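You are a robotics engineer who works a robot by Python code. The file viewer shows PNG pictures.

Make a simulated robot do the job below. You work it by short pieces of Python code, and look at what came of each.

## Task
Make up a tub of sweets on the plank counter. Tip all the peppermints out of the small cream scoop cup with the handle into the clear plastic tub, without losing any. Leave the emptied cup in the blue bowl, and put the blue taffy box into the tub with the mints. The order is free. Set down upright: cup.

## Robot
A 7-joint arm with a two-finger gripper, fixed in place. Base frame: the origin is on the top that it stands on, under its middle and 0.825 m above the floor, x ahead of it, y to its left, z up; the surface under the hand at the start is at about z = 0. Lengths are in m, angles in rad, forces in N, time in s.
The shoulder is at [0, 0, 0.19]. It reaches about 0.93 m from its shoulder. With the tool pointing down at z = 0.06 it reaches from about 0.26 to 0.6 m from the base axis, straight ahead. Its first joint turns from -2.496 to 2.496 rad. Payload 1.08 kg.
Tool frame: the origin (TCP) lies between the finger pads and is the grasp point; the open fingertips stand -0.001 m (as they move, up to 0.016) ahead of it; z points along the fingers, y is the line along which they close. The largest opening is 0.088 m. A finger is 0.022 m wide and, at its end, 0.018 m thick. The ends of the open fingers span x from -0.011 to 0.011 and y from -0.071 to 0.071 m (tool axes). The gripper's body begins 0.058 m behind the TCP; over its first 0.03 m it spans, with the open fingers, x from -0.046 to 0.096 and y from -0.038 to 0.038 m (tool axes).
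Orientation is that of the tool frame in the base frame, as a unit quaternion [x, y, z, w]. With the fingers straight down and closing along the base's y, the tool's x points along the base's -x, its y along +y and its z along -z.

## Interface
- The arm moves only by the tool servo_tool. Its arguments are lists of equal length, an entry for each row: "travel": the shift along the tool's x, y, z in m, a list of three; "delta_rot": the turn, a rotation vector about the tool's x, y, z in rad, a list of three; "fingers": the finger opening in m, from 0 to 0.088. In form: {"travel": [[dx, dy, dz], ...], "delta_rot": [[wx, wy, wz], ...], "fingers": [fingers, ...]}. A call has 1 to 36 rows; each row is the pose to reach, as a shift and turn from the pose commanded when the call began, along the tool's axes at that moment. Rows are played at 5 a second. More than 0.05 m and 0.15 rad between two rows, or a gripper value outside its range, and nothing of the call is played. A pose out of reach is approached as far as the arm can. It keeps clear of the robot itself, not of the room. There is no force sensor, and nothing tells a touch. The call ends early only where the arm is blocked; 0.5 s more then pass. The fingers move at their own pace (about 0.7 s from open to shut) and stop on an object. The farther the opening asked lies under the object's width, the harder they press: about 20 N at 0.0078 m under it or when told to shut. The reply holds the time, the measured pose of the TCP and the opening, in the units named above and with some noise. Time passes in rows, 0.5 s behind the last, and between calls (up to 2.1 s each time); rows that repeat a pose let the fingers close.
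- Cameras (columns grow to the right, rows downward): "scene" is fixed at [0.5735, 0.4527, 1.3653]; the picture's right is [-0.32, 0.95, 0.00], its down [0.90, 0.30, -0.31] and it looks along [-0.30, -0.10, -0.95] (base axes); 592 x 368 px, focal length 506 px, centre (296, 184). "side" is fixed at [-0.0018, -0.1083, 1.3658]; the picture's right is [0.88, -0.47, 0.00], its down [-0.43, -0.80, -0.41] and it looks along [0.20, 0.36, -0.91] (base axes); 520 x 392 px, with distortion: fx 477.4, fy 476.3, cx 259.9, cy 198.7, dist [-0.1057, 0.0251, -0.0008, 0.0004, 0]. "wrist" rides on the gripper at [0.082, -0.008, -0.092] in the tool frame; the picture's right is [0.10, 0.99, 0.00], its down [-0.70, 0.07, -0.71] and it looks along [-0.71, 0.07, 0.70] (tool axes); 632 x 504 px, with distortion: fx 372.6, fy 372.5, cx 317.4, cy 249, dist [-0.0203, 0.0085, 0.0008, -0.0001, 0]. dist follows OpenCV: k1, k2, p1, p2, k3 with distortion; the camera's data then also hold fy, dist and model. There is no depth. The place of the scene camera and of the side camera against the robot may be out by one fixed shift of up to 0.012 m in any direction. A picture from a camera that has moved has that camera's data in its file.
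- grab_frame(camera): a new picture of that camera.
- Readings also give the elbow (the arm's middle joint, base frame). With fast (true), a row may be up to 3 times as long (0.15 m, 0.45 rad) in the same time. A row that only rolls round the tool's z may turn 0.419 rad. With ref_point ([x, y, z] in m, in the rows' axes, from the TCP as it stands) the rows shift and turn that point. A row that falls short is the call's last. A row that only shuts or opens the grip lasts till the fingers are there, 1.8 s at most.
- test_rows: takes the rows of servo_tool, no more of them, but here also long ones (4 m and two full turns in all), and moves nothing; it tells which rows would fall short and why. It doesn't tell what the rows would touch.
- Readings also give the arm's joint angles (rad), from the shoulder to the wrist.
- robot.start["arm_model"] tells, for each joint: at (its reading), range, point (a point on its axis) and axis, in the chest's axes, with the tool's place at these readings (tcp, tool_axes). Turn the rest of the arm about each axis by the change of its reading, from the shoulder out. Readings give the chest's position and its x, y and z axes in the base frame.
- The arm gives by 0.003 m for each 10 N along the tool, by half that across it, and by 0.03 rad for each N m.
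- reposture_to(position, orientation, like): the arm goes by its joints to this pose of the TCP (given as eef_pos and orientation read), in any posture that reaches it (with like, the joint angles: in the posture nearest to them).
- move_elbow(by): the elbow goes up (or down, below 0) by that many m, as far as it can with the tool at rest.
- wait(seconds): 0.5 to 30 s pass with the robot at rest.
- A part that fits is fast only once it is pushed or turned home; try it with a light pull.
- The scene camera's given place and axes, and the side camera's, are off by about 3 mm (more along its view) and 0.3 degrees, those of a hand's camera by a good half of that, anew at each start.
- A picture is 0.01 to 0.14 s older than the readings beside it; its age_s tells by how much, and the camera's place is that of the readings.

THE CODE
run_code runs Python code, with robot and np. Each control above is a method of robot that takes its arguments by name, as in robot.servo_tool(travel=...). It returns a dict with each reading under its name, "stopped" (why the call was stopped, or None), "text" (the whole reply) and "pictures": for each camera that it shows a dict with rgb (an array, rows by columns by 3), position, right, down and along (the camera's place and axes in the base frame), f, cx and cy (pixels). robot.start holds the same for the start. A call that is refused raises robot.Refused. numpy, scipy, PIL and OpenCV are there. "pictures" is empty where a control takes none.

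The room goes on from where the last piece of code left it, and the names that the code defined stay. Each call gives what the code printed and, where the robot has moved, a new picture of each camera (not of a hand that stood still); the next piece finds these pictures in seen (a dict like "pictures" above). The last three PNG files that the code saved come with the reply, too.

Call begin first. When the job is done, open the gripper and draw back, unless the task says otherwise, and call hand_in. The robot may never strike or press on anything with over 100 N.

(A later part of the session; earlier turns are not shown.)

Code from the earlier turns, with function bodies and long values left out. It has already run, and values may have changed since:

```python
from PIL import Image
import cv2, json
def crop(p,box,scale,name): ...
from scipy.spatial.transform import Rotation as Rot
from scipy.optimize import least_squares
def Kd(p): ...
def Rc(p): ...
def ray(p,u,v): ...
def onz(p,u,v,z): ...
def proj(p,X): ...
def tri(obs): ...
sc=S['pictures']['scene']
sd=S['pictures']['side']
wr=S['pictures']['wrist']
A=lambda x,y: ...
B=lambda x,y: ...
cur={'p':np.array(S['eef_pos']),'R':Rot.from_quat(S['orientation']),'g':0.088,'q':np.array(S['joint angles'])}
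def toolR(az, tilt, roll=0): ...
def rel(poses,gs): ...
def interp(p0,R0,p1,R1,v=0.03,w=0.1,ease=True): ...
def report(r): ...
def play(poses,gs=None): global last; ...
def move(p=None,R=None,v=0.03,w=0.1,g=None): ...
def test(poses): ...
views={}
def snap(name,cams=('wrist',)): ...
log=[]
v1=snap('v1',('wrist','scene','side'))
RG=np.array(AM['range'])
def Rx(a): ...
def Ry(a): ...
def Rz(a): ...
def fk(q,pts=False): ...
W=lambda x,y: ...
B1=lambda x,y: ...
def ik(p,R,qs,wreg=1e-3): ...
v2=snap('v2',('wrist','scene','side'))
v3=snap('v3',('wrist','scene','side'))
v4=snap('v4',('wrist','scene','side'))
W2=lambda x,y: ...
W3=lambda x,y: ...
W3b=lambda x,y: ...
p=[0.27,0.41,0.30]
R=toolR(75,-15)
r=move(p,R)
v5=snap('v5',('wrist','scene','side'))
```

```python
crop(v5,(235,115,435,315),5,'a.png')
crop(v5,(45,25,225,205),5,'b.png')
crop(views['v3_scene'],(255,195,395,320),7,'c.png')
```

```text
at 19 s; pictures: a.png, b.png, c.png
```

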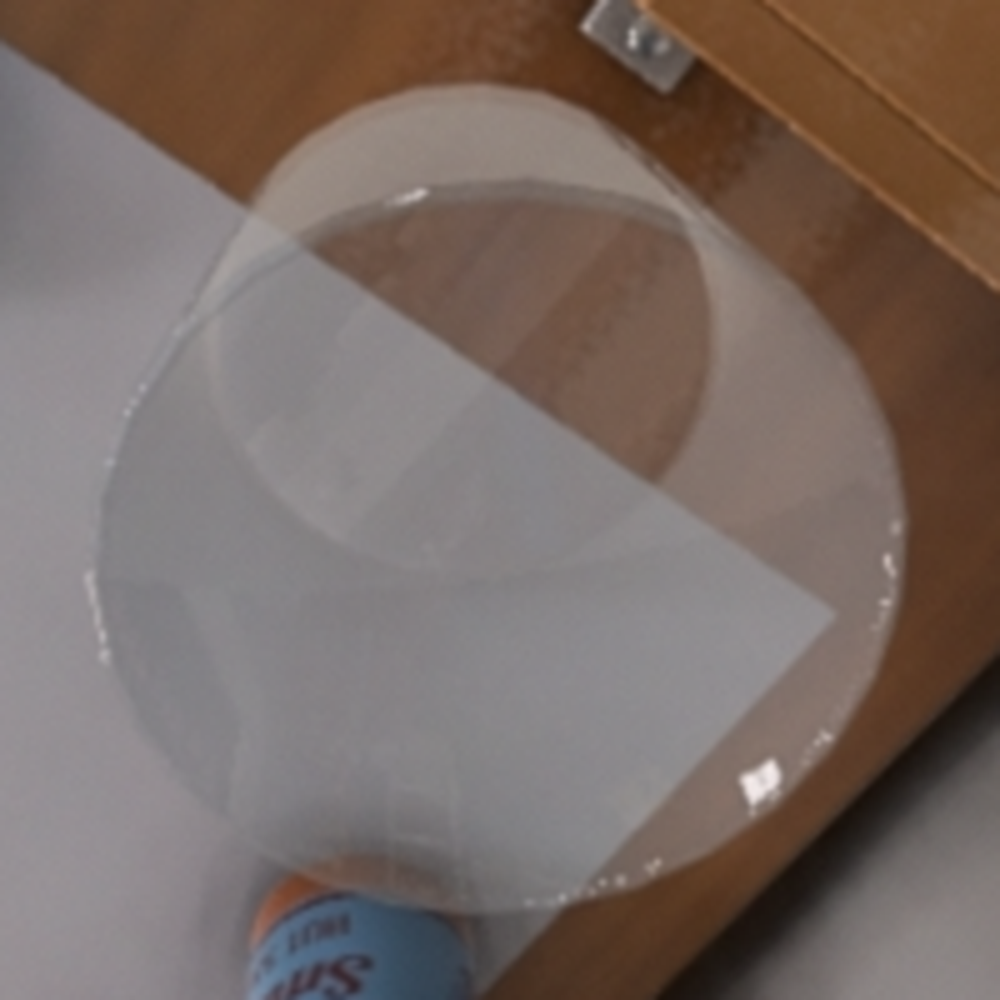

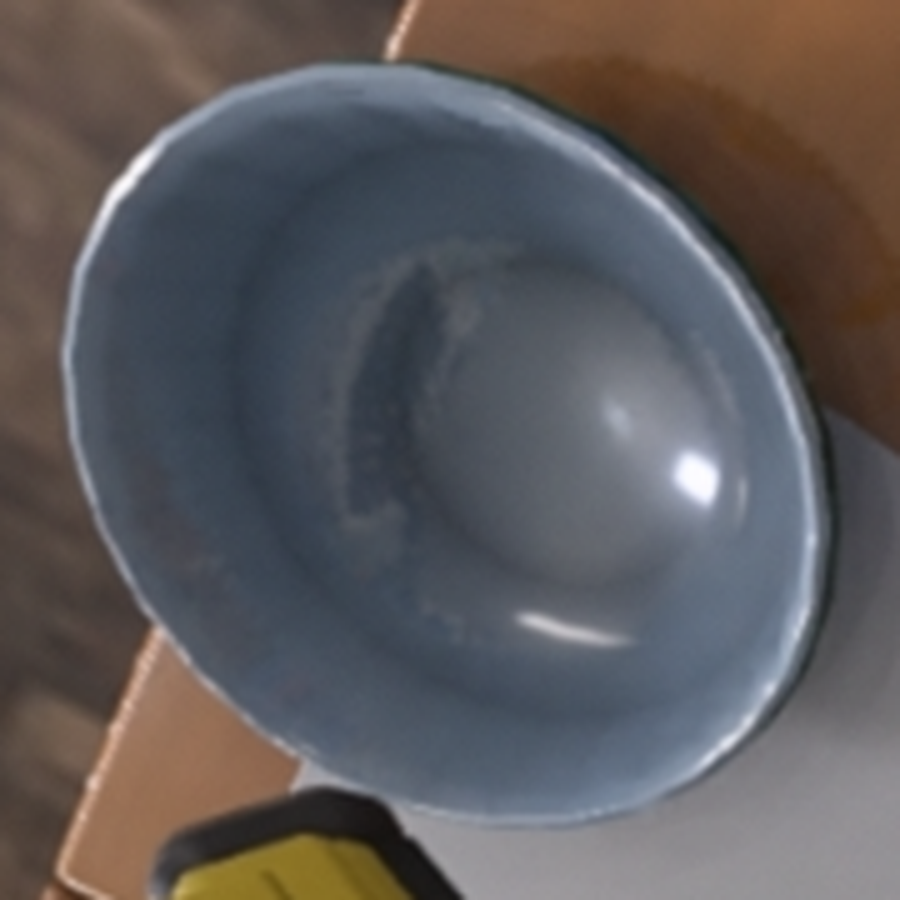

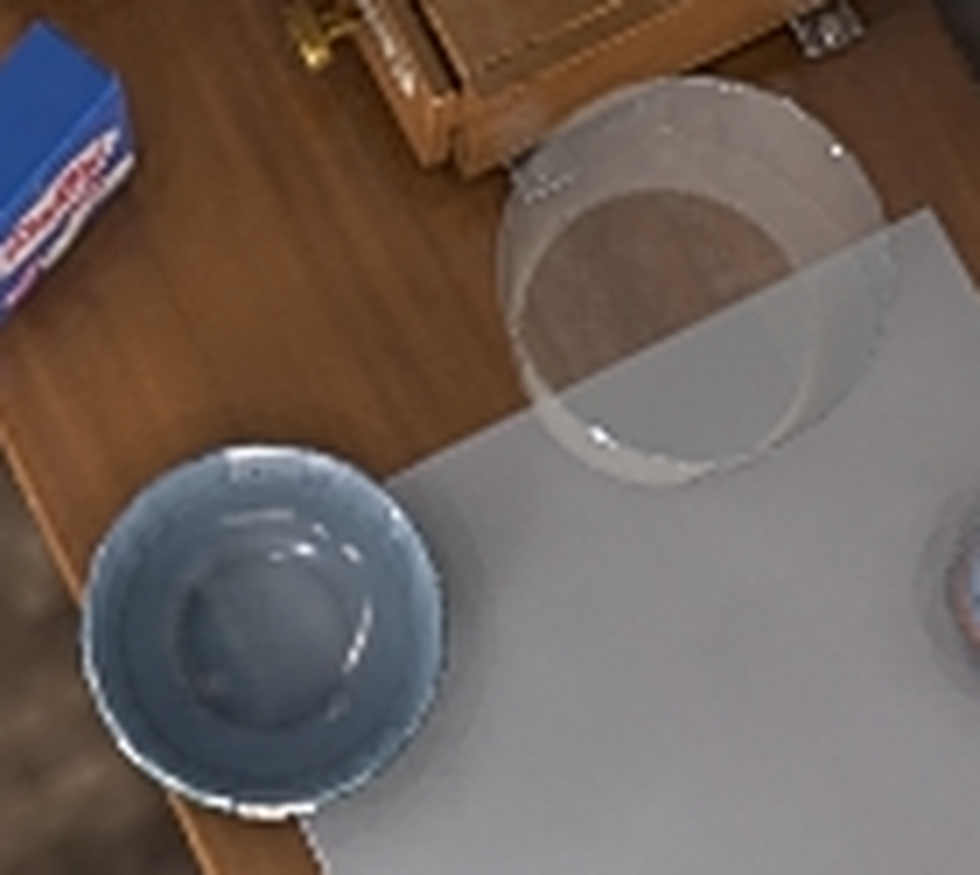

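```python
cams={'wr':wr,'v1':v1,'v2':v2,'v3':v3,'v4':v4,'v5':v5,'sc':sc,'sd':sd}
def cv_(cam,x0,y0,s,pts): return [(cam,x0+(x+0.0)/s-.5,y0+y/s-.5) for x,y in pts]
PTS={
'bNL':cv_('v1',200,0,4,[(422,342)])+[('v2',335,37),('v4',333,31)]+cv_('sd',240,210,8,[(315,260)])+cv_('sc',255,195,7,[(43,20)]),
'bFL':cv_('v1',200,0,4,[(480,148)])+[('v4',349.5,92)]+cv_('sd',240,210,8,[(295,157)])+cv_('sc',255,195,7,[(118,75)]),
'bFR':cv_('v1',200,0,4,[(908,290)])+[('v2',516,10),('v4',233,133),('wr',288,87)]+cv_('v3',360,0,5,[(840,695)])+cv_('sd',240,210,8,[(543,125)])+cv_('sc',170,90,4,[(327,575)]),
'bNR':cv_('v1',200,0,4,[(825,470)])+[('v2',481,85),('v4',210,79),('wr',256,71)]+cv_('v3',360,0,5,[(510,828)])+cv_('sd',240,210,8,[(560,228)])+cv_('sc',170,90,4,[(275,537)]),
'hend':cv_('v1',200,0,4,[(196,840)])+cv_('v2',190,85,6,[(325,1012)])+cv_('v3',100,0,5,[(120,495)])+cv_('sd',240,210,8,[(318,800)])+cv_('sc',170,90,4,[(193,272)]),
'mint1':cv_('v1',200,0,4,[(256,520)])+cv_('v2',190,85,6,[(465,405)])+cv_('v3',100,0,5,[(690,210)])+cv_('sd',240,210,8,[(277,632)]),
'mint2':cv_('v2',190,85,6,[(497,246)])+cv_('v3',100,0,5,[(836,135)])+cv_('sd',240,210,8,[(265,572)]),
'mat':cv_('v5',235,115,5,[(836,614)])+cv_('sc',255,195,7,[(932,206)])+cv_('sd',200,130,7,[(47,325)]),
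'seam':cv_('v4',200,170,3,[(125,503)])+cv_('v5',45,25,5,[(58,880)])+cv_('sd',200,130,7,[(925,168)]),
}
CIR={
'cup':cv_('v1',200,0,4,[(82,585),(100,515),(150,472),(220,456),(300,478),(370,535),(398,610),(370,685),(290,730),(200,724),(115,670)])+cv_('v2',190,85,6,[(108,420),(135,275),(230,160),(390,108),(560,150),(700,255),(768,450),(740,590),(620,720),(480,760),(270,712),(150,580)])+cv_('v3',100,0,5,[(335,90),(360,260),(480,440),(640,530),(740,543),(920,468),(1020,310),(1043,170),(1008,10)])+cv_('sd',240,210,8,[(160,550),(275,436),(396,550),(200,462),(360,470),(200,638)]),
'tub':cv_('v5',235,115,5,[(95,580),(130,405),(260,255),(400,192),(530,178),(680,210),(850,345),(908,520),(885,650),(820,760),(660,880),(510,915),(140,730)])+cv_('sc',255,195,7,[(497,270),(520,170),(680,75),(800,105),(885,220),(870,350),(780,445),(610,445)])+cv_('sd',200,130,7,[(110,270),(135,200),(205,145),(330,135),(420,195),(447,270)])+cv_('v4',200,170,3,[(645,360),(670,275),(757,190),(850,147),(1103,290),(1085,360)]),
'tubb':cv_('v5',235,115,5,[(270,175),(350,112),(470,83),(580,110)])+cv_('sc',255,195,7,[(540,415),(600,470),(665,488)])+cv_('v4',200,170,3,[(600,160),(650,80),(770,32)])+cv_('sd',200,130,7,[(410,440),(375,490),(335,510)]),
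'bowl':cv_('v5',45,25,5,[(63,355),(105,195),(230,90),(380,62),(520,95),(680,205),(790,370),(825,540),(790,690),(660,800),(510,828),(290,750),(140,600)])+cv_('v4',200,170,3,[(70,280),(110,180),(250,120),(380,165),(438,280),(390,385),(250,435),(120,385)])+cv_('sc',255,195,7,[(82,630),(130,500),(265,443),(400,505),(445,630),(390,765),(265,820),(130,765)])+cv_('sd',200,130,7,[(580,385),(625,285),(735,246),(845,290),(886,390),(845,485),(735,528),(625,485)]),
}
C0={'cup':[.2,.175,.08,.037],'tub':[.26,.505,.125,.07],'tubb':[.26,.505,0,.06],'bowl':[.425,.395,.057,.068]}
P0={k:tri([(cams[c],u,v) for c,u,v in o])[0] for k,o in PTS.items()}
def adj(p,dt,dr,local):
    q=dict(p);R=Rc(p).T
    R2=R@Rot.from_rotvec(dr).as_matrix()
    q['position']=np.array(p['position'])+(R@dt if local else dt)
    q['right'],q['down'],q['along']=R2.T;return q
wn=['wr','v1','v2','v3','v4','v5']
def unpack(x):
    i=0
    def tk(n):
        nonlocal i;i+=n;return x[i-n:i]
    w=tk(6);sh=tk(3);a=tk(6);b=tk(6);pv=tk(6*len(wn)).reshape(-1,6)
    cs={k:adj(cams[k],w[:3]+pv[j,:3],w[3:]+pv[j,3:],True) for j,k in enumerate(wn)}
    cs['sc']=adj(sc,sh+a[:3],a[3:],False);cs['sd']=adj(sd,sh+b[:3],b[3:],False)
    pr=np.r_[w[:3]/.002,w[3:]/.0035,sh/.007,a[:3]/.003,a[3:]/.005,b[:3]/.003,b[3:]/.005,(pv/np.array([.0006]*3+[.002]*3)).ravel()]
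    P={k:tk(3) for k in PTS};C={k:tk(4) for k in CIR}
    return cs,pr,P,C,(w,sh,a,b)
def res(x):
    cs,pr,P,C,_=unpack(x);r=list(pr)
    for k,o in PTS.items():
        for c,u,v in o: r+=list((proj(cs[c],P[k])[0]-[u,v])/(1.0 if c in wn else .6))
    for k,o in CIR.items():
        for c,u,v in o:
            X=onz(cs[c],u,v,C[k][2]);dist=np.linalg.norm(X-cs[c]['position'])
            r.append((np.linalg.norm(X[:2]-C[k][:2])-C[k][3])/dist*cs[c]['f']/0.8)
    r+=list((C['tub'][:2]-C['tubb'][:2])/.001)
    zs=[P[k][2] for k in('bNL','bFL','bFR','bNR')];r+=list((np.array(zs)-np.mean(zs))/.0005)
    return np.array(r)
x0=np.r_[np.zeros(21+6*len(wn)),np.concatenate(list(P0.values())),np.concatenate(list(C0.values()))]
sol=least_squares(res,x0,x_scale=.001,loss='soft_l1',max_nfev=30)
cs,pr,PP,CC,cal=unpack(sol.x)
print(np.sqrt(np.mean(sol.fun**2)),cal)
for k in PP:print(k,PP[k])
for k in CC:print(k,CC[k])
```

```text
0.5376940138755645 (array([-0.0017,  0.0003,  0.001 , -0.0009,  0.0003, -0.0009]), array([ 0.0052,  0.0047, -0.0002]), array([ 0.0005,  0.0003,  0.0006, -0.002 , -0.0003,  0.0016]), array([ 0.0003,  0.0004, -0.0007, -0.0003,  0.0024,  0.0025]))
bNL [0.2552 0.2528 0.1226]
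bFL [0.2692 0.2888 0.1228]
bFR [0.3511 0.2582 0.1227]
bNR [0.3377 0.2225 0.1227]
hend [0.1727 0.0969 0.0775]
mint1 [0.1966 0.1654 0.0179]
mint2 [0.2047 0.1876 0.0157]
mat [0.1859 0.5928 0.0015]
seam [ 0.5879  0.4747 -0.005 ]
cup [0.2012 0.1767 0.0848 0.0399]
tub [0.2673 0.5068 0.1209 0.0713]
tubb [ 0.2677  0.507  -0.0001  0.059 ]
bowl [0.4308 0.3971 0.0564 0.067 ]
at 19 s; pictures: none, as the robot has not moved
```

```python
Rt=Rot.from_quat(log[-1]['orientation']);pt=np.array(log[-1]['eef_pos'])
ct=dict(v5);ct['position']=Rt.inv().apply(v5['position']-pt)
for k in('right','down','along'):ct[k]=Rt.inv().apply(v5[k])
ct=adj(ct,cal[0][:3],cal[0][3:],True)
def onx(p,u,v,x):
    r=ray(p,u,v);o=np.array(p['position']);return o+r*(x-o[0])/r[0]
for uv in [(125,190),(190,270),(260,354),(60,212),(170,418),(517,222),(460,292),(402,362),(573,252),(492,425)]:
    print(uv,onx(ct,*uv,0.011))
crop(v5,(40,170,300,480),3,'a.png')
def circ(c,z,r,n=60):
    a=np.linspace(0,2*np.pi,n);return np.c_[c[0]+r*np.cos(a),c[1]+r*np.sin(a),np.full(n,z)]
def overlay(p,curves,box,s,name):
    im=np.array(Image.fromarray(p['rgb']).crop(box).resize(((box[2]-box[0])*s,(box[3]-box[1])*s),Image.LANCZOS))
    cols=[(255,0,0),(0,255,0),(0,255,255),(255,255,0),(255,0,255)]
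    for i,X in enumerate(curves):
        uv=(proj(p,X)+.5-box[:2])*s
        cv2.polylines(im,[np.round(uv).astype(np.int32)],False,cols[i%5],1,cv2.LINE_AA)
    Image.fromarray(im).save(name)
c=CC['cup']
overlay(cs['v1'],[circ(c,c[2],c[3]),circ(c,0,.03),circ(c,0.0,.026)],(210,70,320,220),7,'b.png')
for uv in [(262,352),(200,375),(330,372),(372,440),(160,412)]:
    X=onz(cs['v1'],*W(*uv)[1:],0);print(np.linalg.norm(X[:2]-c[:2]))
```

```text
(125, 190) [ 0.011  -0.059  -0.0069]
(190, 270) [ 0.011  -0.0341 -0.0351]
(260, 354) [ 0.011  -0.0154 -0.0558]
(60, 212) [ 0.011  -0.0716 -0.0182]
(170, 418) [ 0.011  -0.0295 -0.0689]
(517, 222) [ 0.011   0.058  -0.0069]
(460, 292) [ 0.011   0.0315 -0.0363]
(402, 362) [ 0.011   0.0136 -0.056 ]
(573, 252) [ 0.011   0.0704 -0.0186]
(492, 425) [ 0.011   0.0289 -0.0679]
0.03035720008082408
0.030111615115101388
0.030937964965228305
0.029955908329988137
0.03391818488598181
at 19 s; pictures: a.png, b.png
```

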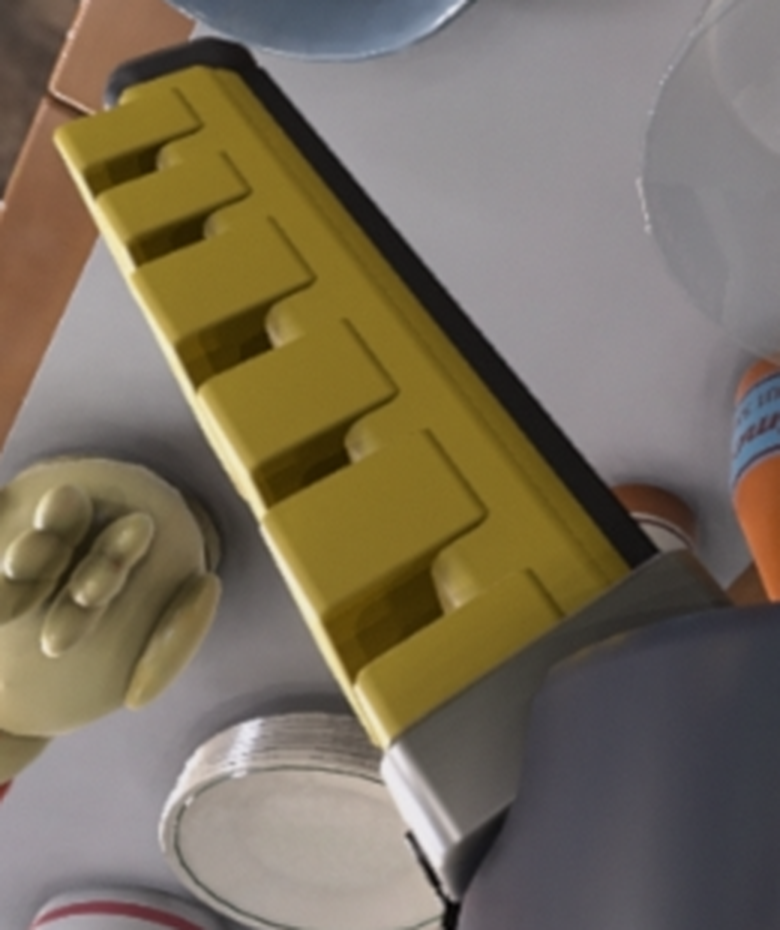

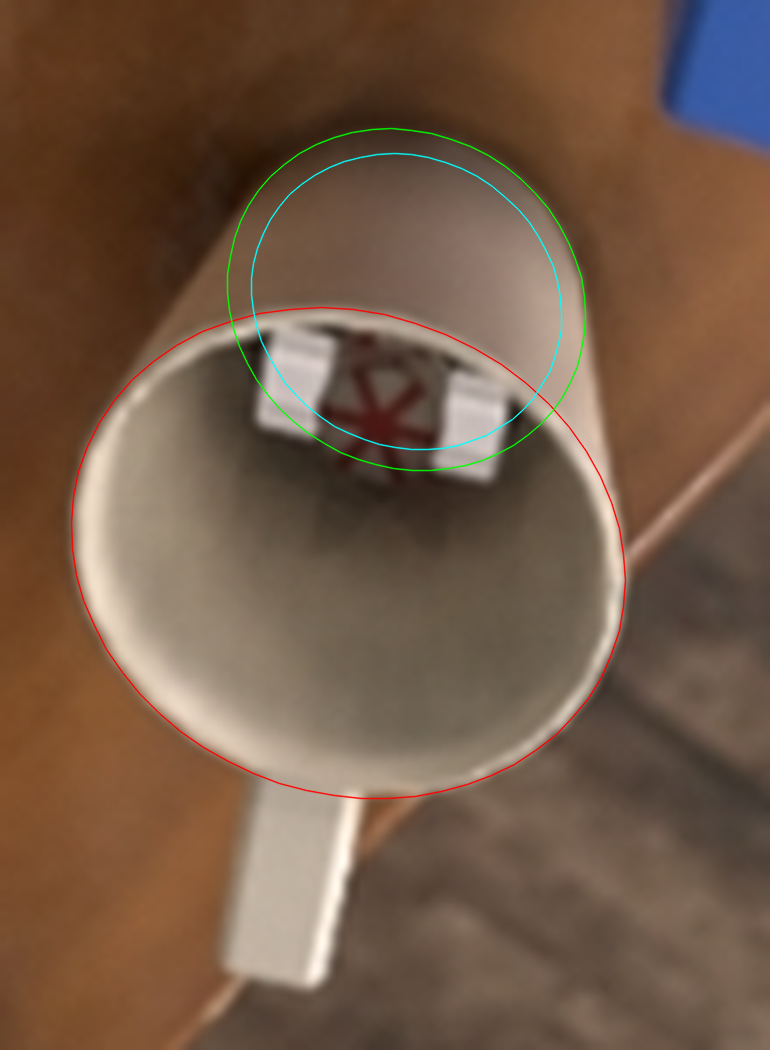

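```python
def grip(g,n=1):
    return play([(cur['p'],cur['R'])]*n,[g]*n)
ims=[]
for g in [0.07,0.05,0.035,0.016,0.0]:
    grip(g,2); p=snap('g%d'%(g*1000)); ims.append(p['rgb'][100:440,60:600])
ims.append(v5['rgb'][100:440,60:600])
Image.fromarray(np.vstack([np.hstack(ims[0:2]),np.hstack(ims[2:4]),np.hstack(ims[4:6])])).save('a.png')
```

```text
t 19.8 pos [0.2687 0.4083 0.2994] err [-0.0013 -0.0017 -0.0006] rot err 0.004 open 0.0711 q [-1.22, 0.344, 0.117, 0.073, -0.216, 0.684, -0.353] elbow [0.1717, 0.3072, 0.5193] stopped None
t 20.6 pos [0.2687 0.4083 0.2994] err [-0.0013 -0.0017 -0.0006] rot err 0.004 open 0.052 q [-1.22, 0.344, 0.117, 0.073, -0.216, 0.684, -0.353] elbow [0.1717, 0.3072, 0.5193] stopped None
t 21.4 pos [0.2687 0.4083 0.2994] err [-0.0013 -0.0017 -0.0006] rot err 0.004 open 0.0365 q [-1.22, 0.344, 0.117, 0.073, -0.216, 0.684, -0.353] elbow [0.1717, 0.3072, 0.5193] stopped None
t 22.2 pos [0.2687 0.4083 0.2994] err [-0.0013 -0.0017 -0.0006] rot err 0.004 open 0.0176 q [-1.22, 0.344, 0.117, 0.073, -0.216, 0.684, -0.353] elbow [0.1717, 0.3072, 0.5193] stopped None
t 27.6 pos [0.2688 0.4083 0.2993] err [-0.0012 -0.0017 -0.0007] rot err 0.004 open 0.0 q [-1.22, 0.344, 0.117, 0.073, -0.216, 0.684, -0.353] elbow [0.1717, 0.3072, 0.5193] stopped None
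at 28 s; pictures: scene, wrist, side, a.png
```

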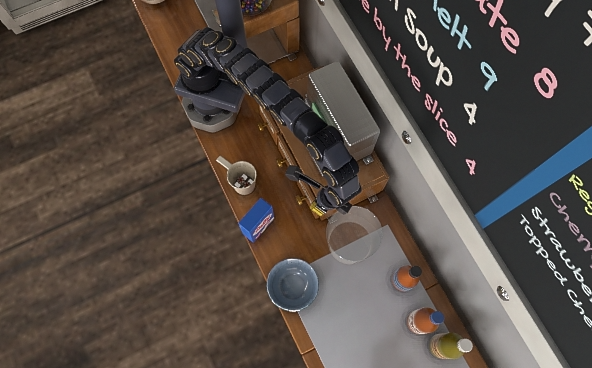

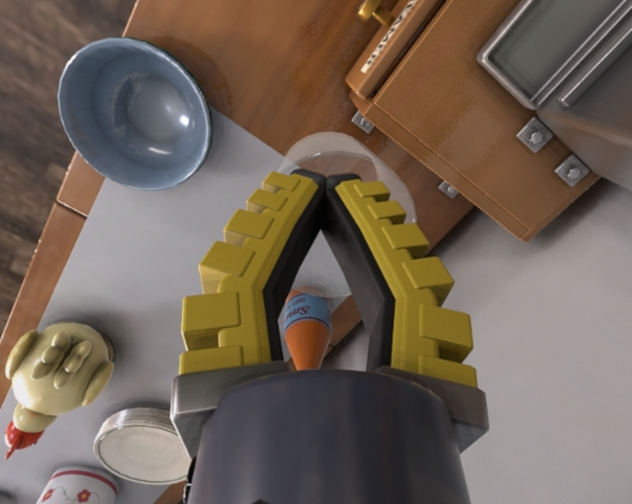

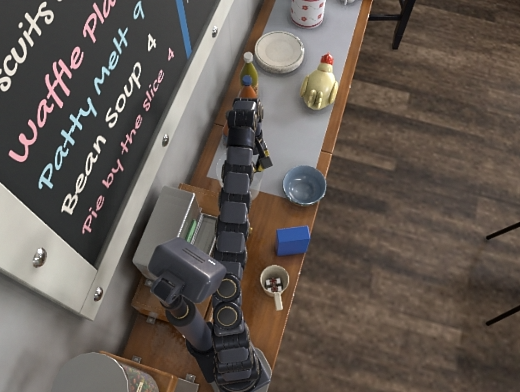

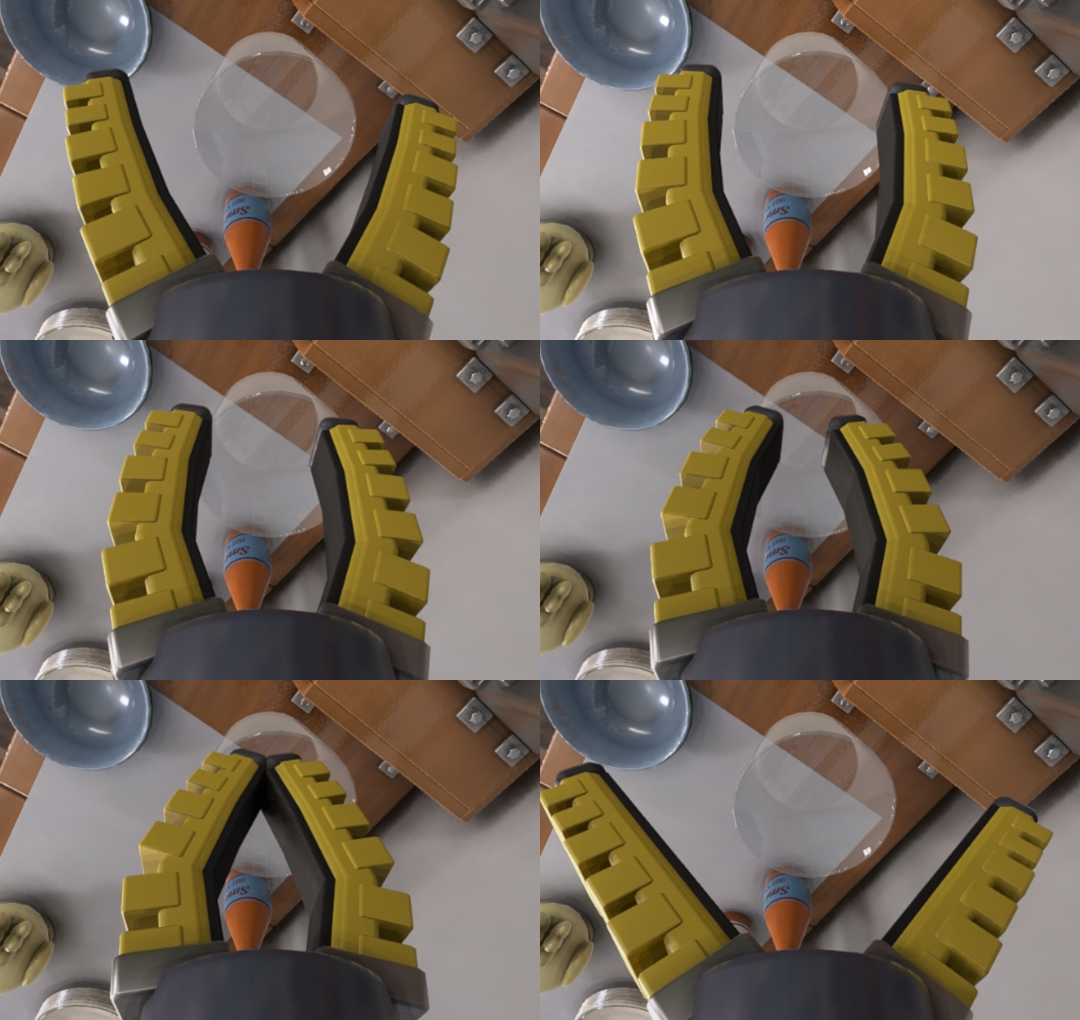

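```python
prof={70:[(127,77),(147,135),(165,195),(198,255)],50:[(178,72),(182,130),(182,195),(205,255)],35:[(210,75),(200,125),(195,190),(213,257)],16:[(242,78),(225,122),(205,190),(220,257)],0:[(265,80),(235,125),(212,192),(220,255)]}
for g,o in prof.items():
    print(g,[np.round(onx(ct,u+60,v+100,0.011)[1:]*1000).tolist() for u,v in o])
crop(views['g16_wrist'],(170,140,500,400),3,'a.png')
crop(views['g50_wrist'],(140,140,520,400),3,'b.png')
# handle top corners
for z in (0.0775,0.08,0.085):
    print(z,[onz(cs['v3'],*W3(*uv)[1:],z)[:2] for uv in [(80,435),(165,555),(360,268),(450,405)]])
    print(z,[onz(cs['v2'],*W2(*uv)[1:],z)[:2] for uv in [(268,998),(385,1022),(310,735),(443,760)]])
```

```text
70 [[-44.0, 2.0], [-33.0, -23.0], [-25.0, -42.0], [-16.0, -56.0]]
50 [[-29.0, 7.0], [-24.0, -20.0], [-21.0, -41.0], [-14.0, -56.0]]
35 [[-19.0, 7.0], [-20.0, -17.0], [-18.0, -40.0], [-13.0, -56.0]]
16 [[-9.0, 6.0], [-13.0, -15.0], [-16.0, -40.0], [-11.0, -56.0]]
0 [[-1.0, 6.0], [-10.0, -16.0], [-14.0, -40.0], [-11.0, -56.0]]
0.0775 [array([0.1652, 0.0998]), array([0.1804, 0.0949]), array([0.1788, 0.14  ]), array([0.1954, 0.1353])]
0.0775 [array([0.1653, 0.0998]), array([0.1811, 0.0944]), array([0.1781, 0.1392]), array([0.195 , 0.1341])]
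0.08 [array([0.1658, 0.1009]), array([0.1809, 0.096 ]), array([0.1792, 0.1406]), array([0.1957, 0.136 ])]
0.08 [array([0.166 , 0.1012]), array([0.1816, 0.0959]), array([0.1786, 0.1402]), array([0.1954, 0.1352])]
0.085 [array([0.1671, 0.1029]), array([0.1819, 0.0981]), array([0.1802, 0.1419]), array([0.1964, 0.1373])]
0.085 [array([0.1673, 0.104 ]), array([0.1827, 0.0988]), array([0.1797, 0.1423]), array([0.1962, 0.1374])]
at 28 s; pictures: a.png, b.png
```

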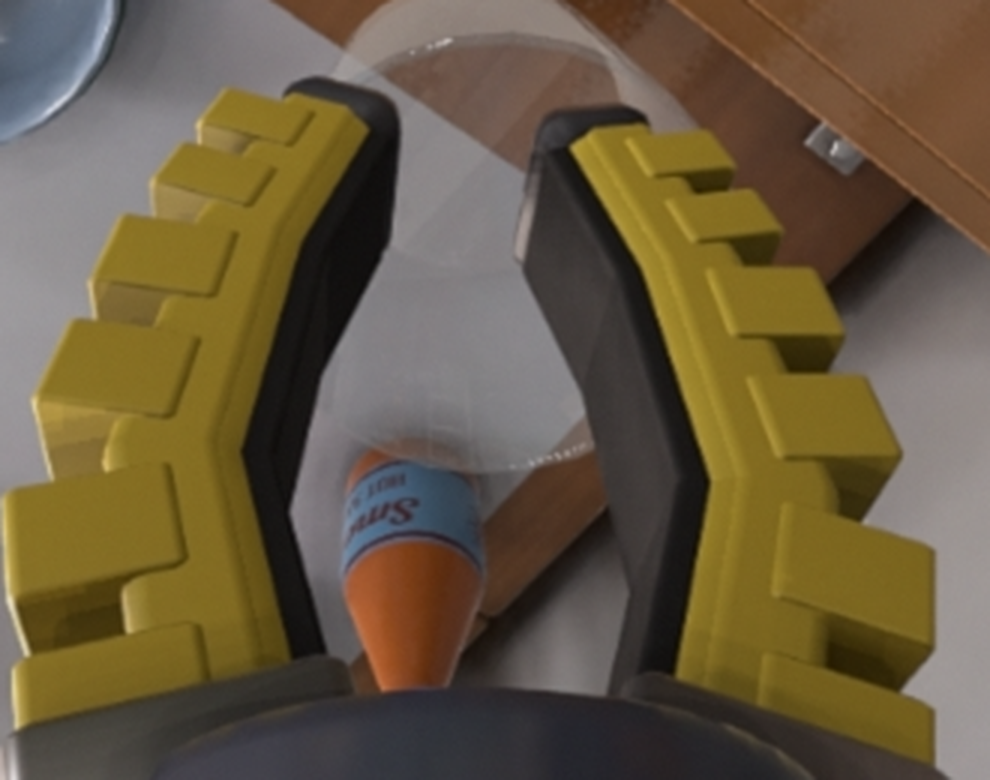

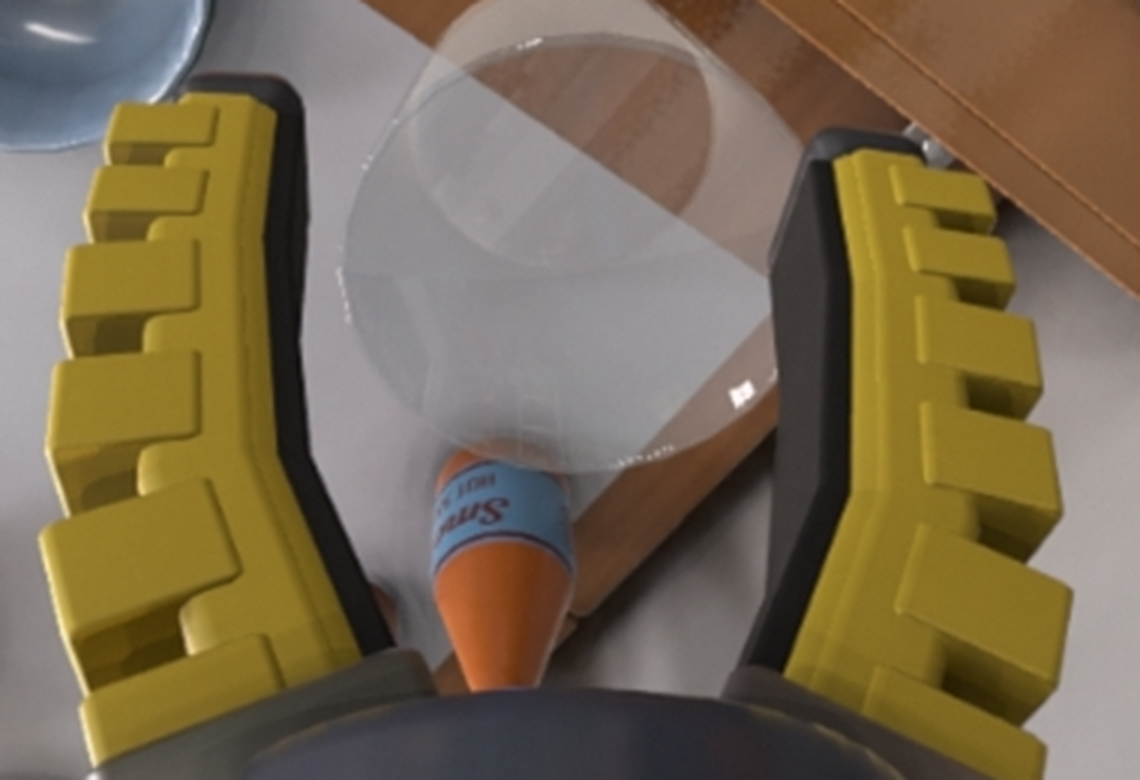

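```python
cupc=CC['cup'][:2].copy();tubc=CC['tub'][:2].copy();bowlc=CC['bowl'][:2].copy()
hd=PP['hend'][:2]-cupc;print(np.linalg.norm(hd));hd/=np.linalg.norm(hd);haz=np.degrees(np.arctan2(hd[1],hd[0]));print(haz)
def u2(az): return np.array([np.cos(np.radians(az)),np.sin(np.radians(az)),0])
def sideR(az,th=0,dip=0):
    # tool horizontal toward az, x toward az+90 (handle end), then rolled by th (pour)
    z=u2(az);x=u2(az+90);y=np.cross(z,x)
    R=Rot.from_matrix(np.c_[x,y,z])*Rot.from_euler('z',th,degrees=True)
    return Rot.from_rotvec(u2(az+90)*np.radians(dip))*R
print(sideR(160).as_matrix(), sideR(160,90).as_matrix())
rng=np.random.default_rng(0)
def ikall(p,R,n=12):
    out=[]
    for i in range(n):
        qs=RG[:,0]+(RG[:,1]-RG[:,0])*rng.random(7);qs[0]=-np.arctan2(p[1],p[0]);qs[1]=abs(qs[1]);qs[3]=abs(qs[3]);qs[2]*=.5
        q,e=ik(np.array(p),R,qs,1e-4);out.append((e,q))
    out.sort(key=lambda a:(round(a[0],3),a[1][2]));return out
pg=np.r_[cupc+0.067*hd,0.074]
for e,q in ikall(pg,sideR(haz-90)):print(round(e,4),q)
print('top')
for al in (10,15,20,25,30):
    e,q=ikall(pg,toolR(haz,al,180),6)[0];print(al,round(e,4),q)
```

```text
0.08475268691073984
-109.6993164520189
[[-0.342   0.     -0.9397]
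 [-0.9397 -0.      0.342 ]
 [-0.      1.      0.    ]] [[-0.      0.342  -0.9397]
 [-0.      0.9397  0.342 ]
 [ 1.      0.      0.    ]]
0.0 [ 0.3959  0.5222 -0.3512  0.3024  0.6836  0.62   -1.346 ]
0.0 [-0.1055  0.511   0.0384  0.3344  0.3851  0.6073 -1.4673]
0.0 [-0.1394  0.511   0.0667  0.3337  0.3621  0.6085 -1.4703]
0.0 [-0.3221  0.5128  0.2154  0.3233  0.2462  0.622  -1.484 ]
0.0 [-0.5619  0.5208  0.3905  0.2939  0.1353  0.656  -1.5122]
0.1843 [ 0.9113  0.6458 -0.6283  0.1182 -2.4033 -0.6807 -3.002 ]
0.1902 [-0.1253  0.3098  0.6283  0.6458  1.8867 -0.2683 -3.002 ]
0.2936 [-1.0733  0.6458  0.6283  0.2424 -0.0967  0.6807  3.002 ]
0.2936 [-1.0733  0.6458  0.6283  0.2424 -0.0967  0.6807  3.002 ]
0.2956 [-0.7338  0.4016  0.5345  0.2844 -2.8623 -0.6807 -3.002 ]
0.2956 [-0.7338  0.4016  0.5345  0.2844 -2.8623 -0.6807 -3.002 ]
0.2956 [-0.7338  0.4016  0.5345  0.2844 -2.8623 -0.6807 -3.002 ]
top
10 0.0089 [-0.6704  0.212  -0.0269  0.6458  2.7558 -0.0383  3.002 ]
15 0.0 [-0.7352  0.2179 -0.253   0.6435 -1.9047 -0.1197  1.66  ]
20 0.0 [-0.7458  0.2283 -0.4681  0.6234 -1.7531 -0.2392  1.7496]
25 0.0 [-0.7296  0.2411 -0.376   0.5961 -2.1616 -0.2077  2.0631]
30 0.0 [-0.679   0.2461 -0.5439  0.5666  1.123   0.2968 -1.0544]
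at 28 s; pictures: none, as the robot has not moved
```

```python
gaz=haz-90
way=[([0.30,0.30,0.30],sideR(gaz,0,90)),([0.36,0.10,0.27],sideR(gaz,0,75)),([0.32,0.06,0.16],sideR(gaz,0,25)),(pg-0.11*u2(gaz),sideR(gaz))]
t=test(way)['text'];print(t)
if t.startswith('every'):
    grip(0.05,2)
    for p,R in way[:3]: r=move(p,R)
    v6=snap('v6',('wrist','scene','side'))
```

```text
would fall short: row 4 (row 4: joint 6 at its end (1 is at the shoulder); short by 0.087 m and 0.401 rad; no clear posture reaches the last pose from here; it does with the tool turned by [-0.087, -0.244, 0.0] rad about the base axes)
at 28 s; pictures: scene, wrist, side
```

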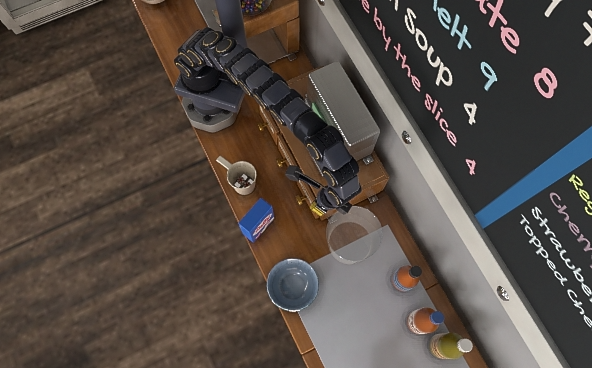

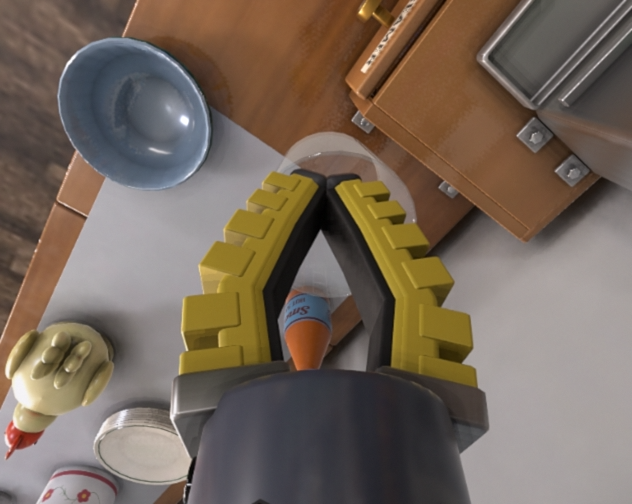

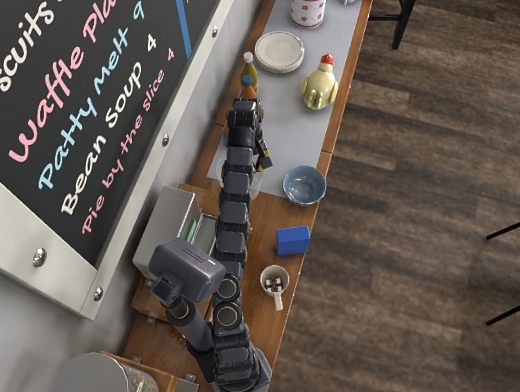

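```python
qg=np.array([-0.1055,0.511,0.0384,0.3344,0.3851,0.6073,-1.4673])
def ikm(p,R,qs):
    # prefers the middle of the joint ranges
    Rm=R.as_matrix();mid=RG.mean(1);hw=(RG[:,1]-RG[:,0])/2
    def f(q):
        pp,RR=fk(q);return np.r_[pp-p,0.2*Rot.from_matrix(RR.T@Rm).as_rotvec(),2e-3*((q-mid)/hw)**3]
    s=least_squares(f,np.clip(qs,RG[:,0]+1e-4,RG[:,1]-1e-4),bounds=(RG[:,0],RG[:,1]),max_nfev=100)
    return round(np.linalg.norm(s.fun[:6]),4),np.round(s.x,3)
for d in (0,0.02,0.04,0.06):
    print('back',d,ikm(pg-d*u2(gaz),sideR(gaz),qg))
for d,dip in ((0.05,10),(0.08,20)):
    R=sideR(gaz,0,dip);print('back',d,dip,ikm(pg-d*R.apply([0,0,1]),R,qg))
for h in (0.02,0.05,0.1,0.15):
    print('up',h,ikm(pg+[0,0,h],sideR(gaz),qg),ikm(pg+[0,0,h],sideR(gaz,0,20),qg))
def pourpose(az,th,dip,lip):
    R=sideR(az,th,dip);return np.array(lip)-R.apply([-0.107,0.011,0]),R
for az in (60,80,100,120,135):
  for dip in (0,20):
    print(az,dip)
    for th,lz in ((0,0.24),(80,0.15),(140,0.12)):
        p,R=pourpose(az,th,dip,np.r_[tubc,lz]-0.015*u2(az-90))
        print('   ',th,p,ikm(p,R,np.array([-1,.3,0,.3,0,-.3,-1.5+np.radians(th)])))
```

```text
back 0 (np.float64(0.0), array([-0.002,  0.511, -0.048,  0.334,  0.456,  0.605, -1.456]))
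back 0.02 (np.float64(0.0), array([ 0.049,  0.519, -0.068,  0.306,  0.457,  0.632, -1.416]))
back 0.04 (np.float64(0.0), array([ 0.091,  0.529, -0.082,  0.276,  0.456,  0.66 , -1.375]))
back 0.06 (np.float64(0.0033), array([ 0.161,  0.537, -0.114,  0.248,  0.472,  0.681, -1.328]))
back 0.05 10 (np.float64(0.0), array([ 0.014,  0.476, -0.03 ,  0.314,  0.398,  0.607, -1.405]))
back 0.08 20 (np.float64(0.0), array([-0.036,  0.425,  0.021,  0.33 ,  0.319,  0.579, -1.383]))
up 0.02 (np.float64(0.0), array([-0.049,  0.487, -0.009,  0.352,  0.425,  0.607, -1.461])) (np.float64(0.0), array([-0.242,  0.395,  0.189,  0.426,  0.17 ,  0.473, -1.384]))
up 0.05 (np.float64(0.0), array([-0.114,  0.453,  0.055,  0.373,  0.364,  0.611, -1.448])) (np.float64(0.0), array([-0.238,  0.361,  0.204,  0.44 ,  0.138,  0.484, -1.335]))
up 0.1 (np.float64(0.0), array([-0.18 ,  0.396,  0.141,  0.4  ,  0.273,  0.624, -1.381])) (np.float64(0.0), array([-0.228,  0.306,  0.218,  0.456,  0.109,  0.511, -1.255]))
up 0.15 (np.float64(0.0), array([-0.206,  0.341,  0.198,  0.418,  0.218,  0.644, -1.286])) (np.float64(0.0), array([-0.223,  0.254,  0.23 ,  0.461,  0.099,  0.548, -1.174]))
60 0
    0 [0.1616 0.5678 0.229 ] (np.float64(0.0), array([-1.29 ,  0.32 , -0.321,  0.494,  0.783, -0.416,  1.744]))
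    80 [0.2288 0.529  0.2535] (np.float64(0.0), array([-1.372,  0.273,  0.413,  0.541, -0.3  , -0.476,  2.458]))
    140 [0.3191 0.4768 0.1972] (np.float64(0.0622), array([-1.113,  0.278,  0.628,  0.577, -0.646, -0.412,  3.002]))
60 20
    0 [0.1597 0.5645 0.2297] (np.float64(0.0), array([-1.311,  0.257, -0.229,  0.488,  0.617, -0.247,  1.637]))
    80 [0.2465 0.5596 0.2472] (np.float64(0.0), array([-1.466,  0.243,  0.377,  0.454,  0.089, -0.254,  2.355]))
    140 [0.3323 0.4997 0.1925] (np.float64(0.0309), array([-1.426,  0.231,  0.628,  0.429, -0.083, -0.194,  3.002]))
80 0
    0 [0.1471 0.528  0.229 ] (np.float64(0.1271), array([-0.938,  0.137, -0.628,  0.455, -0.497, -0.184, -3.002]))
    80 [0.2235 0.5145 0.2535] (np.float64(0.0), array([-0.881,  0.265, -0.453,  0.558,  0.186, -0.521, -2.723]))
    140 [0.3263 0.4964 0.1972] (np.float64(0.0), array([-0.537,  0.357, -0.288,  0.461, -0.33 , -0.504, -1.97 ]))
80 20
    0 [0.1465 0.5243 0.2297] (np.float64(0.0), array([-1.297,  0.22 ,  0.271,  0.563, -0.3  , -0.308,  1.191]))
    80 [0.2297 0.5494 0.2472] (np.float64(0.0), array([-1.259,  0.242,  0.341,  0.469,  2.531,  0.203, -0.371]))
    140 [0.3308 0.5224 0.1925] (np.float64(0.0), array([-1.102,  0.323,  0.344,  0.398,  2.018,  0.223,  1.111]))
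100 0
    0 [0.1471 0.4856 0.229 ] (np.float64(0.1385), array([ 0.135,  0.646, -0.628, -0.008, -2.027, -0.365, -3.002]))
    80 [0.2235 0.4991 0.2535] (np.float64(0.0), array([-0.571,  0.276, -0.396,  0.502, -0.466, -0.566, -2.811]))
    140 [0.3263 0.5172 0.1972] (np.float64(0.0), array([-0.362,  0.42 , -0.258,  0.329, -0.903, -0.451, -1.766]))
100 20
    0 [0.1478 0.4819 0.2297] (np.float64(0.0), array([-1.041,  0.222,  0.318,  0.561,  2.053,  0.244, -1.7  ]))
    80 [0.2174 0.5339 0.2472] (np.float64(0.0), array([-1.114,  0.261,  0.302,  0.436,  1.67 ,  0.226,  0.278]))
    140 [0.3217 0.5432 0.1925] (np.float64(0.0), array([-0.97 ,  0.382,  0.213,  0.306,  1.505,  0.306,  1.669]))
120 0
    0 [0.1616 0.4458 0.229 ] (np.float64(0.1036), array([ 0.243,  0.646, -0.628, -0.014, -2.029, -0.475, -3.002]))
    80 [0.2288 0.4846 0.2535] (np.float64(0.0), array([-0.371,  0.335, -0.306,  0.386, -1.086, -0.547, -2.733]))
    140 [0.3191 0.5367 0.1972] (np.float64(0.0), array([-0.481,  0.518, -0.105,  0.161, -1.468, -0.479, -1.334]))
120 20
    0 [0.1635 0.4425 0.2297] (np.float64(0.0), array([-0.892,  0.248,  0.29 ,  0.494,  1.213,  0.293, -1.106]))
    80 [0.2111 0.5152 0.2472] (np.float64(0.0), array([-1.002,  0.302,  0.231,  0.366,  1.202,  0.347,  0.647]))
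    140 [0.3059 0.5596 0.1925] (np.float64(0.0), array([-0.709,  0.464, -0.002,  0.171,  1.344,  0.415,  2.008]))
135 0
    0 [0.181  0.4205 0.229 ] (np.float64(0.0731), array([ 0.309,  0.646, -0.628, -0.02 , -2.031, -0.542, -3.002]))
    80 [0.2359 0.4754 0.2535] (np.float64(0.0), array([-0.123,  0.413, -0.393,  0.238, -1.332, -0.55 , -2.44 ]))
    140 [0.3096 0.5491 0.1972] (np.float64(0.0118), array([-0.715,  0.642,  0.051, -0.045, -1.566, -0.566, -0.874]))
135 20
    0 [0.1837 0.4179 0.2297] (np.float64(0.0), array([-0.855,  0.286,  0.264,  0.41 ,  0.878,  0.407, -0.873]))
    80 [0.2108 0.5004 0.2472] (np.float64(0.0), array([-0.913,  0.347,  0.158,  0.294,  1.077,  0.46 ,  0.765]))
    140 [0.291  0.5678 0.1925] (np.float64(0.0038), array([-0.781,  0.602,  0.046, -0.057,  1.241,  0.548,  2.403]))
at 28 s; pictures: none, as the robot has not moved
```

```python
Rp=sideR(gaz,0,20);pp_=pg-0.08*Rp.apply([0,0,1])
way=[([0.30,0.30,0.30],sideR(gaz,0,90)),([0.34,0.10,0.27],sideR(gaz,0,75)),([0.29,0.07,0.16],sideR(gaz,0,35)),(pp_,Rp),(pg-0.035*u2(gaz),sideR(gaz)),(pg,sideR(gaz))]
t=test(way)['text'];print(t)
if t.startswith('every'):
    grip(0.05,2)
    for p,R in way[:3]: r=move(p,R)
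    v6=snap('v6',('wrist','scene','side'))
    r=move(pp_,Rp,v=0.02)
    v7=snap('v7',('wrist','scene','side'))
```

```text
every row is in reach
t 28.6 pos [0.2688 0.4083 0.2992] err [-0.0012 -0.0017 -0.0008] rot err 0.004 open 0.0513 q [-1.22, 0.344, 0.117, 0.073, -0.216, 0.684, -0.353] elbow [0.1717, 0.3072, 0.5193] stopped None
t 30.2 pos [0.2992 0.2987 0.3011] err [-0.0008 -0.0013  0.0011] rot err 0.003 open 0.0513 q [-1.058, 0.148, 0.232, 0.335, -0.433, 0.443, -0.272] elbow [0.1971, 0.1596, 0.5903] stopped None
t 32.8 pos [0.3399 0.0996 0.2691] err [-0.0001 -0.0004 -0.0009] rot err 0.007 open 0.0513 q [-0.644, 0.108, 0.445, 0.367, -0.665, 0.492, -0.703] elbow [0.2487, -0.0175, 0.5573] stopped None
t 35.5 pos [0.2892 0.069  0.1612] err [-0.0008 -0.001   0.0012] rot err 0.003 open 0.0513 q [-0.581, 0.314, 0.513, 0.274, -0.307, 0.616, -1.213] elbow [0.3342, -0.0165, 0.4269] stopped None
t 37.1 pos [0.2486 0.0869 0.1006] err [-0.0008 -0.0014 -0.0008] rot err 0.005 open 0.0513 q [-0.525, 0.426, 0.435, 0.279, -0.056, 0.623, -1.372] elbow [0.3576, 0.0087, 0.3488] stopped None
at 37 s; pictures: scene, wrist, side
```

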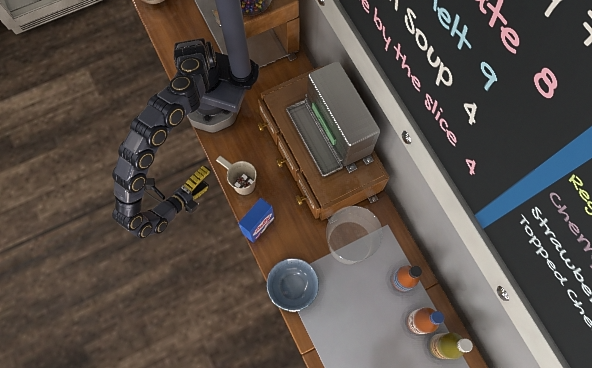

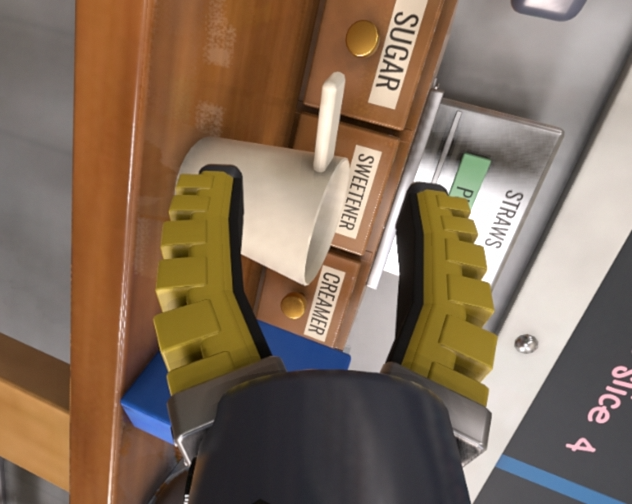

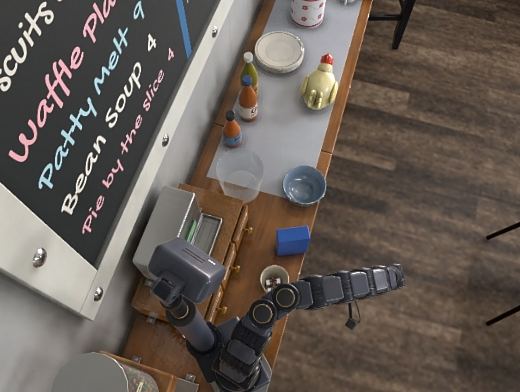

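```python
def wc(p): return adj(p,cal[0][:3],cal[0][3:],True)
def hbox(z0,z1,r0=0.04,r1=0.0848,w=0.008,c=None,d=None):
    c=cupc if c is None else c; d=hd if d is None else d
    n=np.array([-d[1],d[0]]);o=[]
    for z in (z0,z1):
        o.append(np.array([np.r_[c+a*d+b*n,z] for a,b in [(r0,-w),(r1,-w),(r1,w),(r0,w),(r0,-w)]]))
    return o
c=CC['cup']
overlay(wc(v7),hbox(.0715,.0785)+[circ(c,c[2],c[3]),circ(c,0,.03)],(280,55,380,195),7,'a.png')
crop(v7,(280,55,380,195),7,'b.png')
Image.fromarray(np.hstack([np.array(Image.open('a.png')),np.array(Image.open('b.png'))])).save('a.png')
overlay(wc(v6),hbox(.0715,.0785)+[circ(c,c[2],c[3]),circ(c,0,.03)],(200,40,400,260),4,'b.png')
```

```text
at 37 s; pictures: a.png, b.png
```

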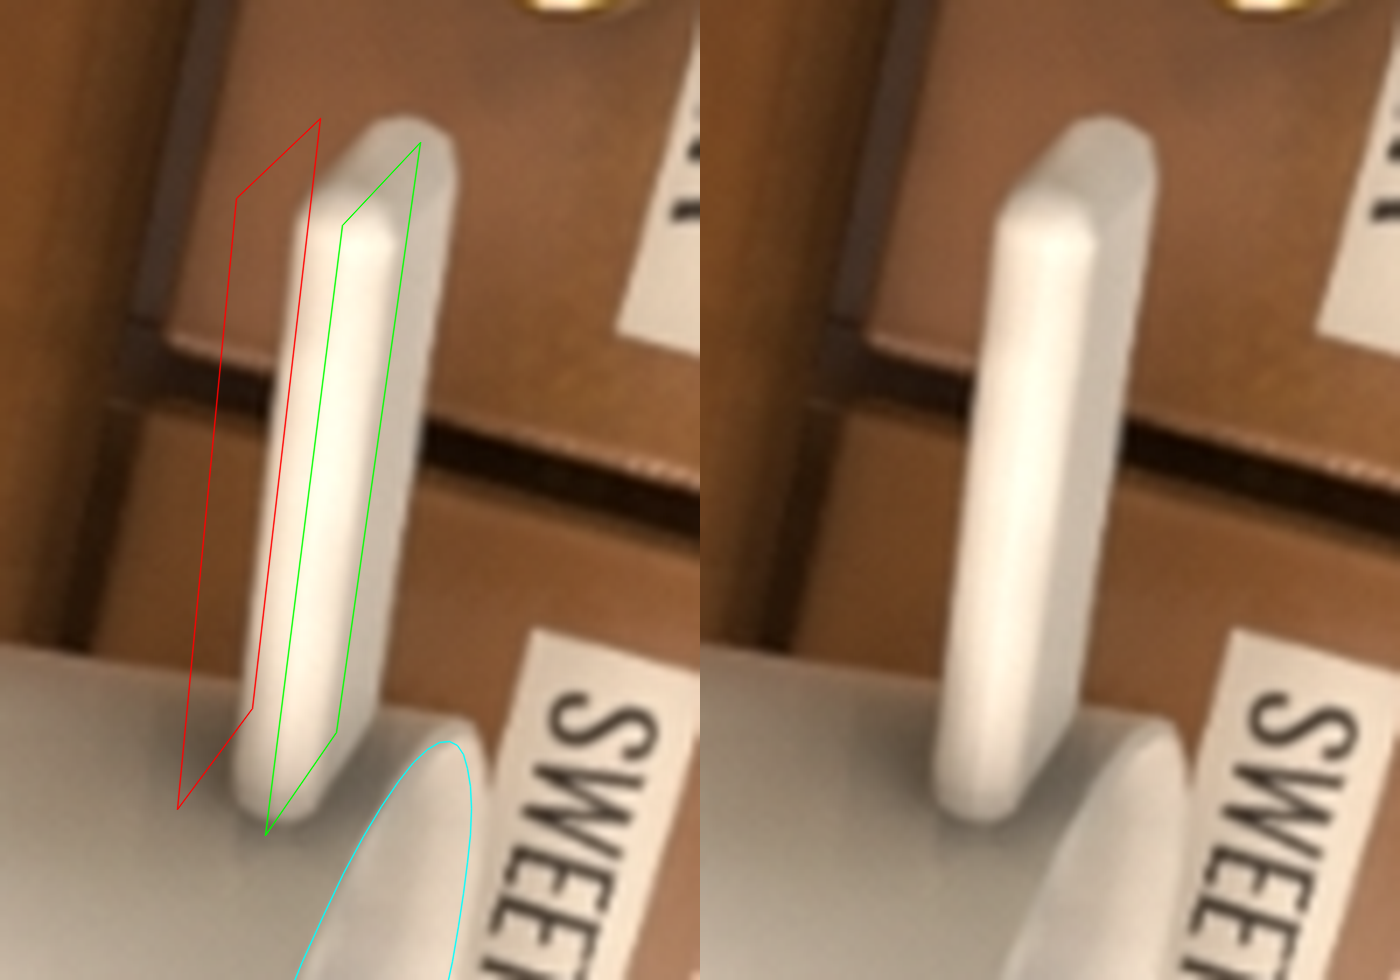

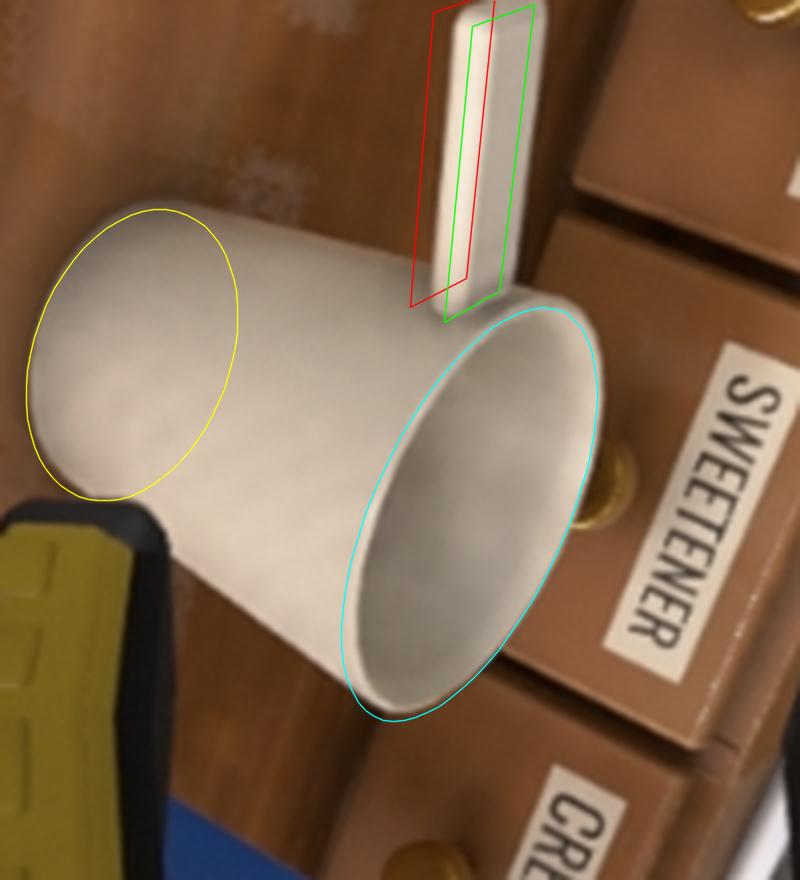

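```python
RH=0.061
pg=np.r_[cupc+RH*hd,0.0783]
way=[(pg-0.04*u2(gaz),sideR(gaz)),(pg,sideR(gaz))]
print(test(way)['text'])
grip(0.035,2)
r=move(*way[0],v=0.015,w=0.06)
v8=snap('v8')
overlay(wc(v8),hbox(.0752,.0815)+[circ(c,c[2],c[3])],(230,80,430,280),5,'a.png')
```

```text
every row is in reach
t 37.8 pos [0.2486 0.0869 0.1006] err [-0.0008 -0.0014 -0.0008] rot err 0.005 open 0.0372 q [-0.525, 0.426, 0.435, 0.279, -0.056, 0.623, -1.372] elbow [0.3576, 0.0087, 0.3488] stopped None
t 40.1 pos [0.2193 0.105  0.0797] err [ 0.001  -0.0008  0.0014] rot err 0.004 open 0.0372 q [-0.244, 0.525, 0.162, 0.271, 0.293, 0.679, -1.436] elbow [0.3789, 0.0228, 0.2642] stopped None
at 40 s; pictures: scene, wrist, side, a.png
```

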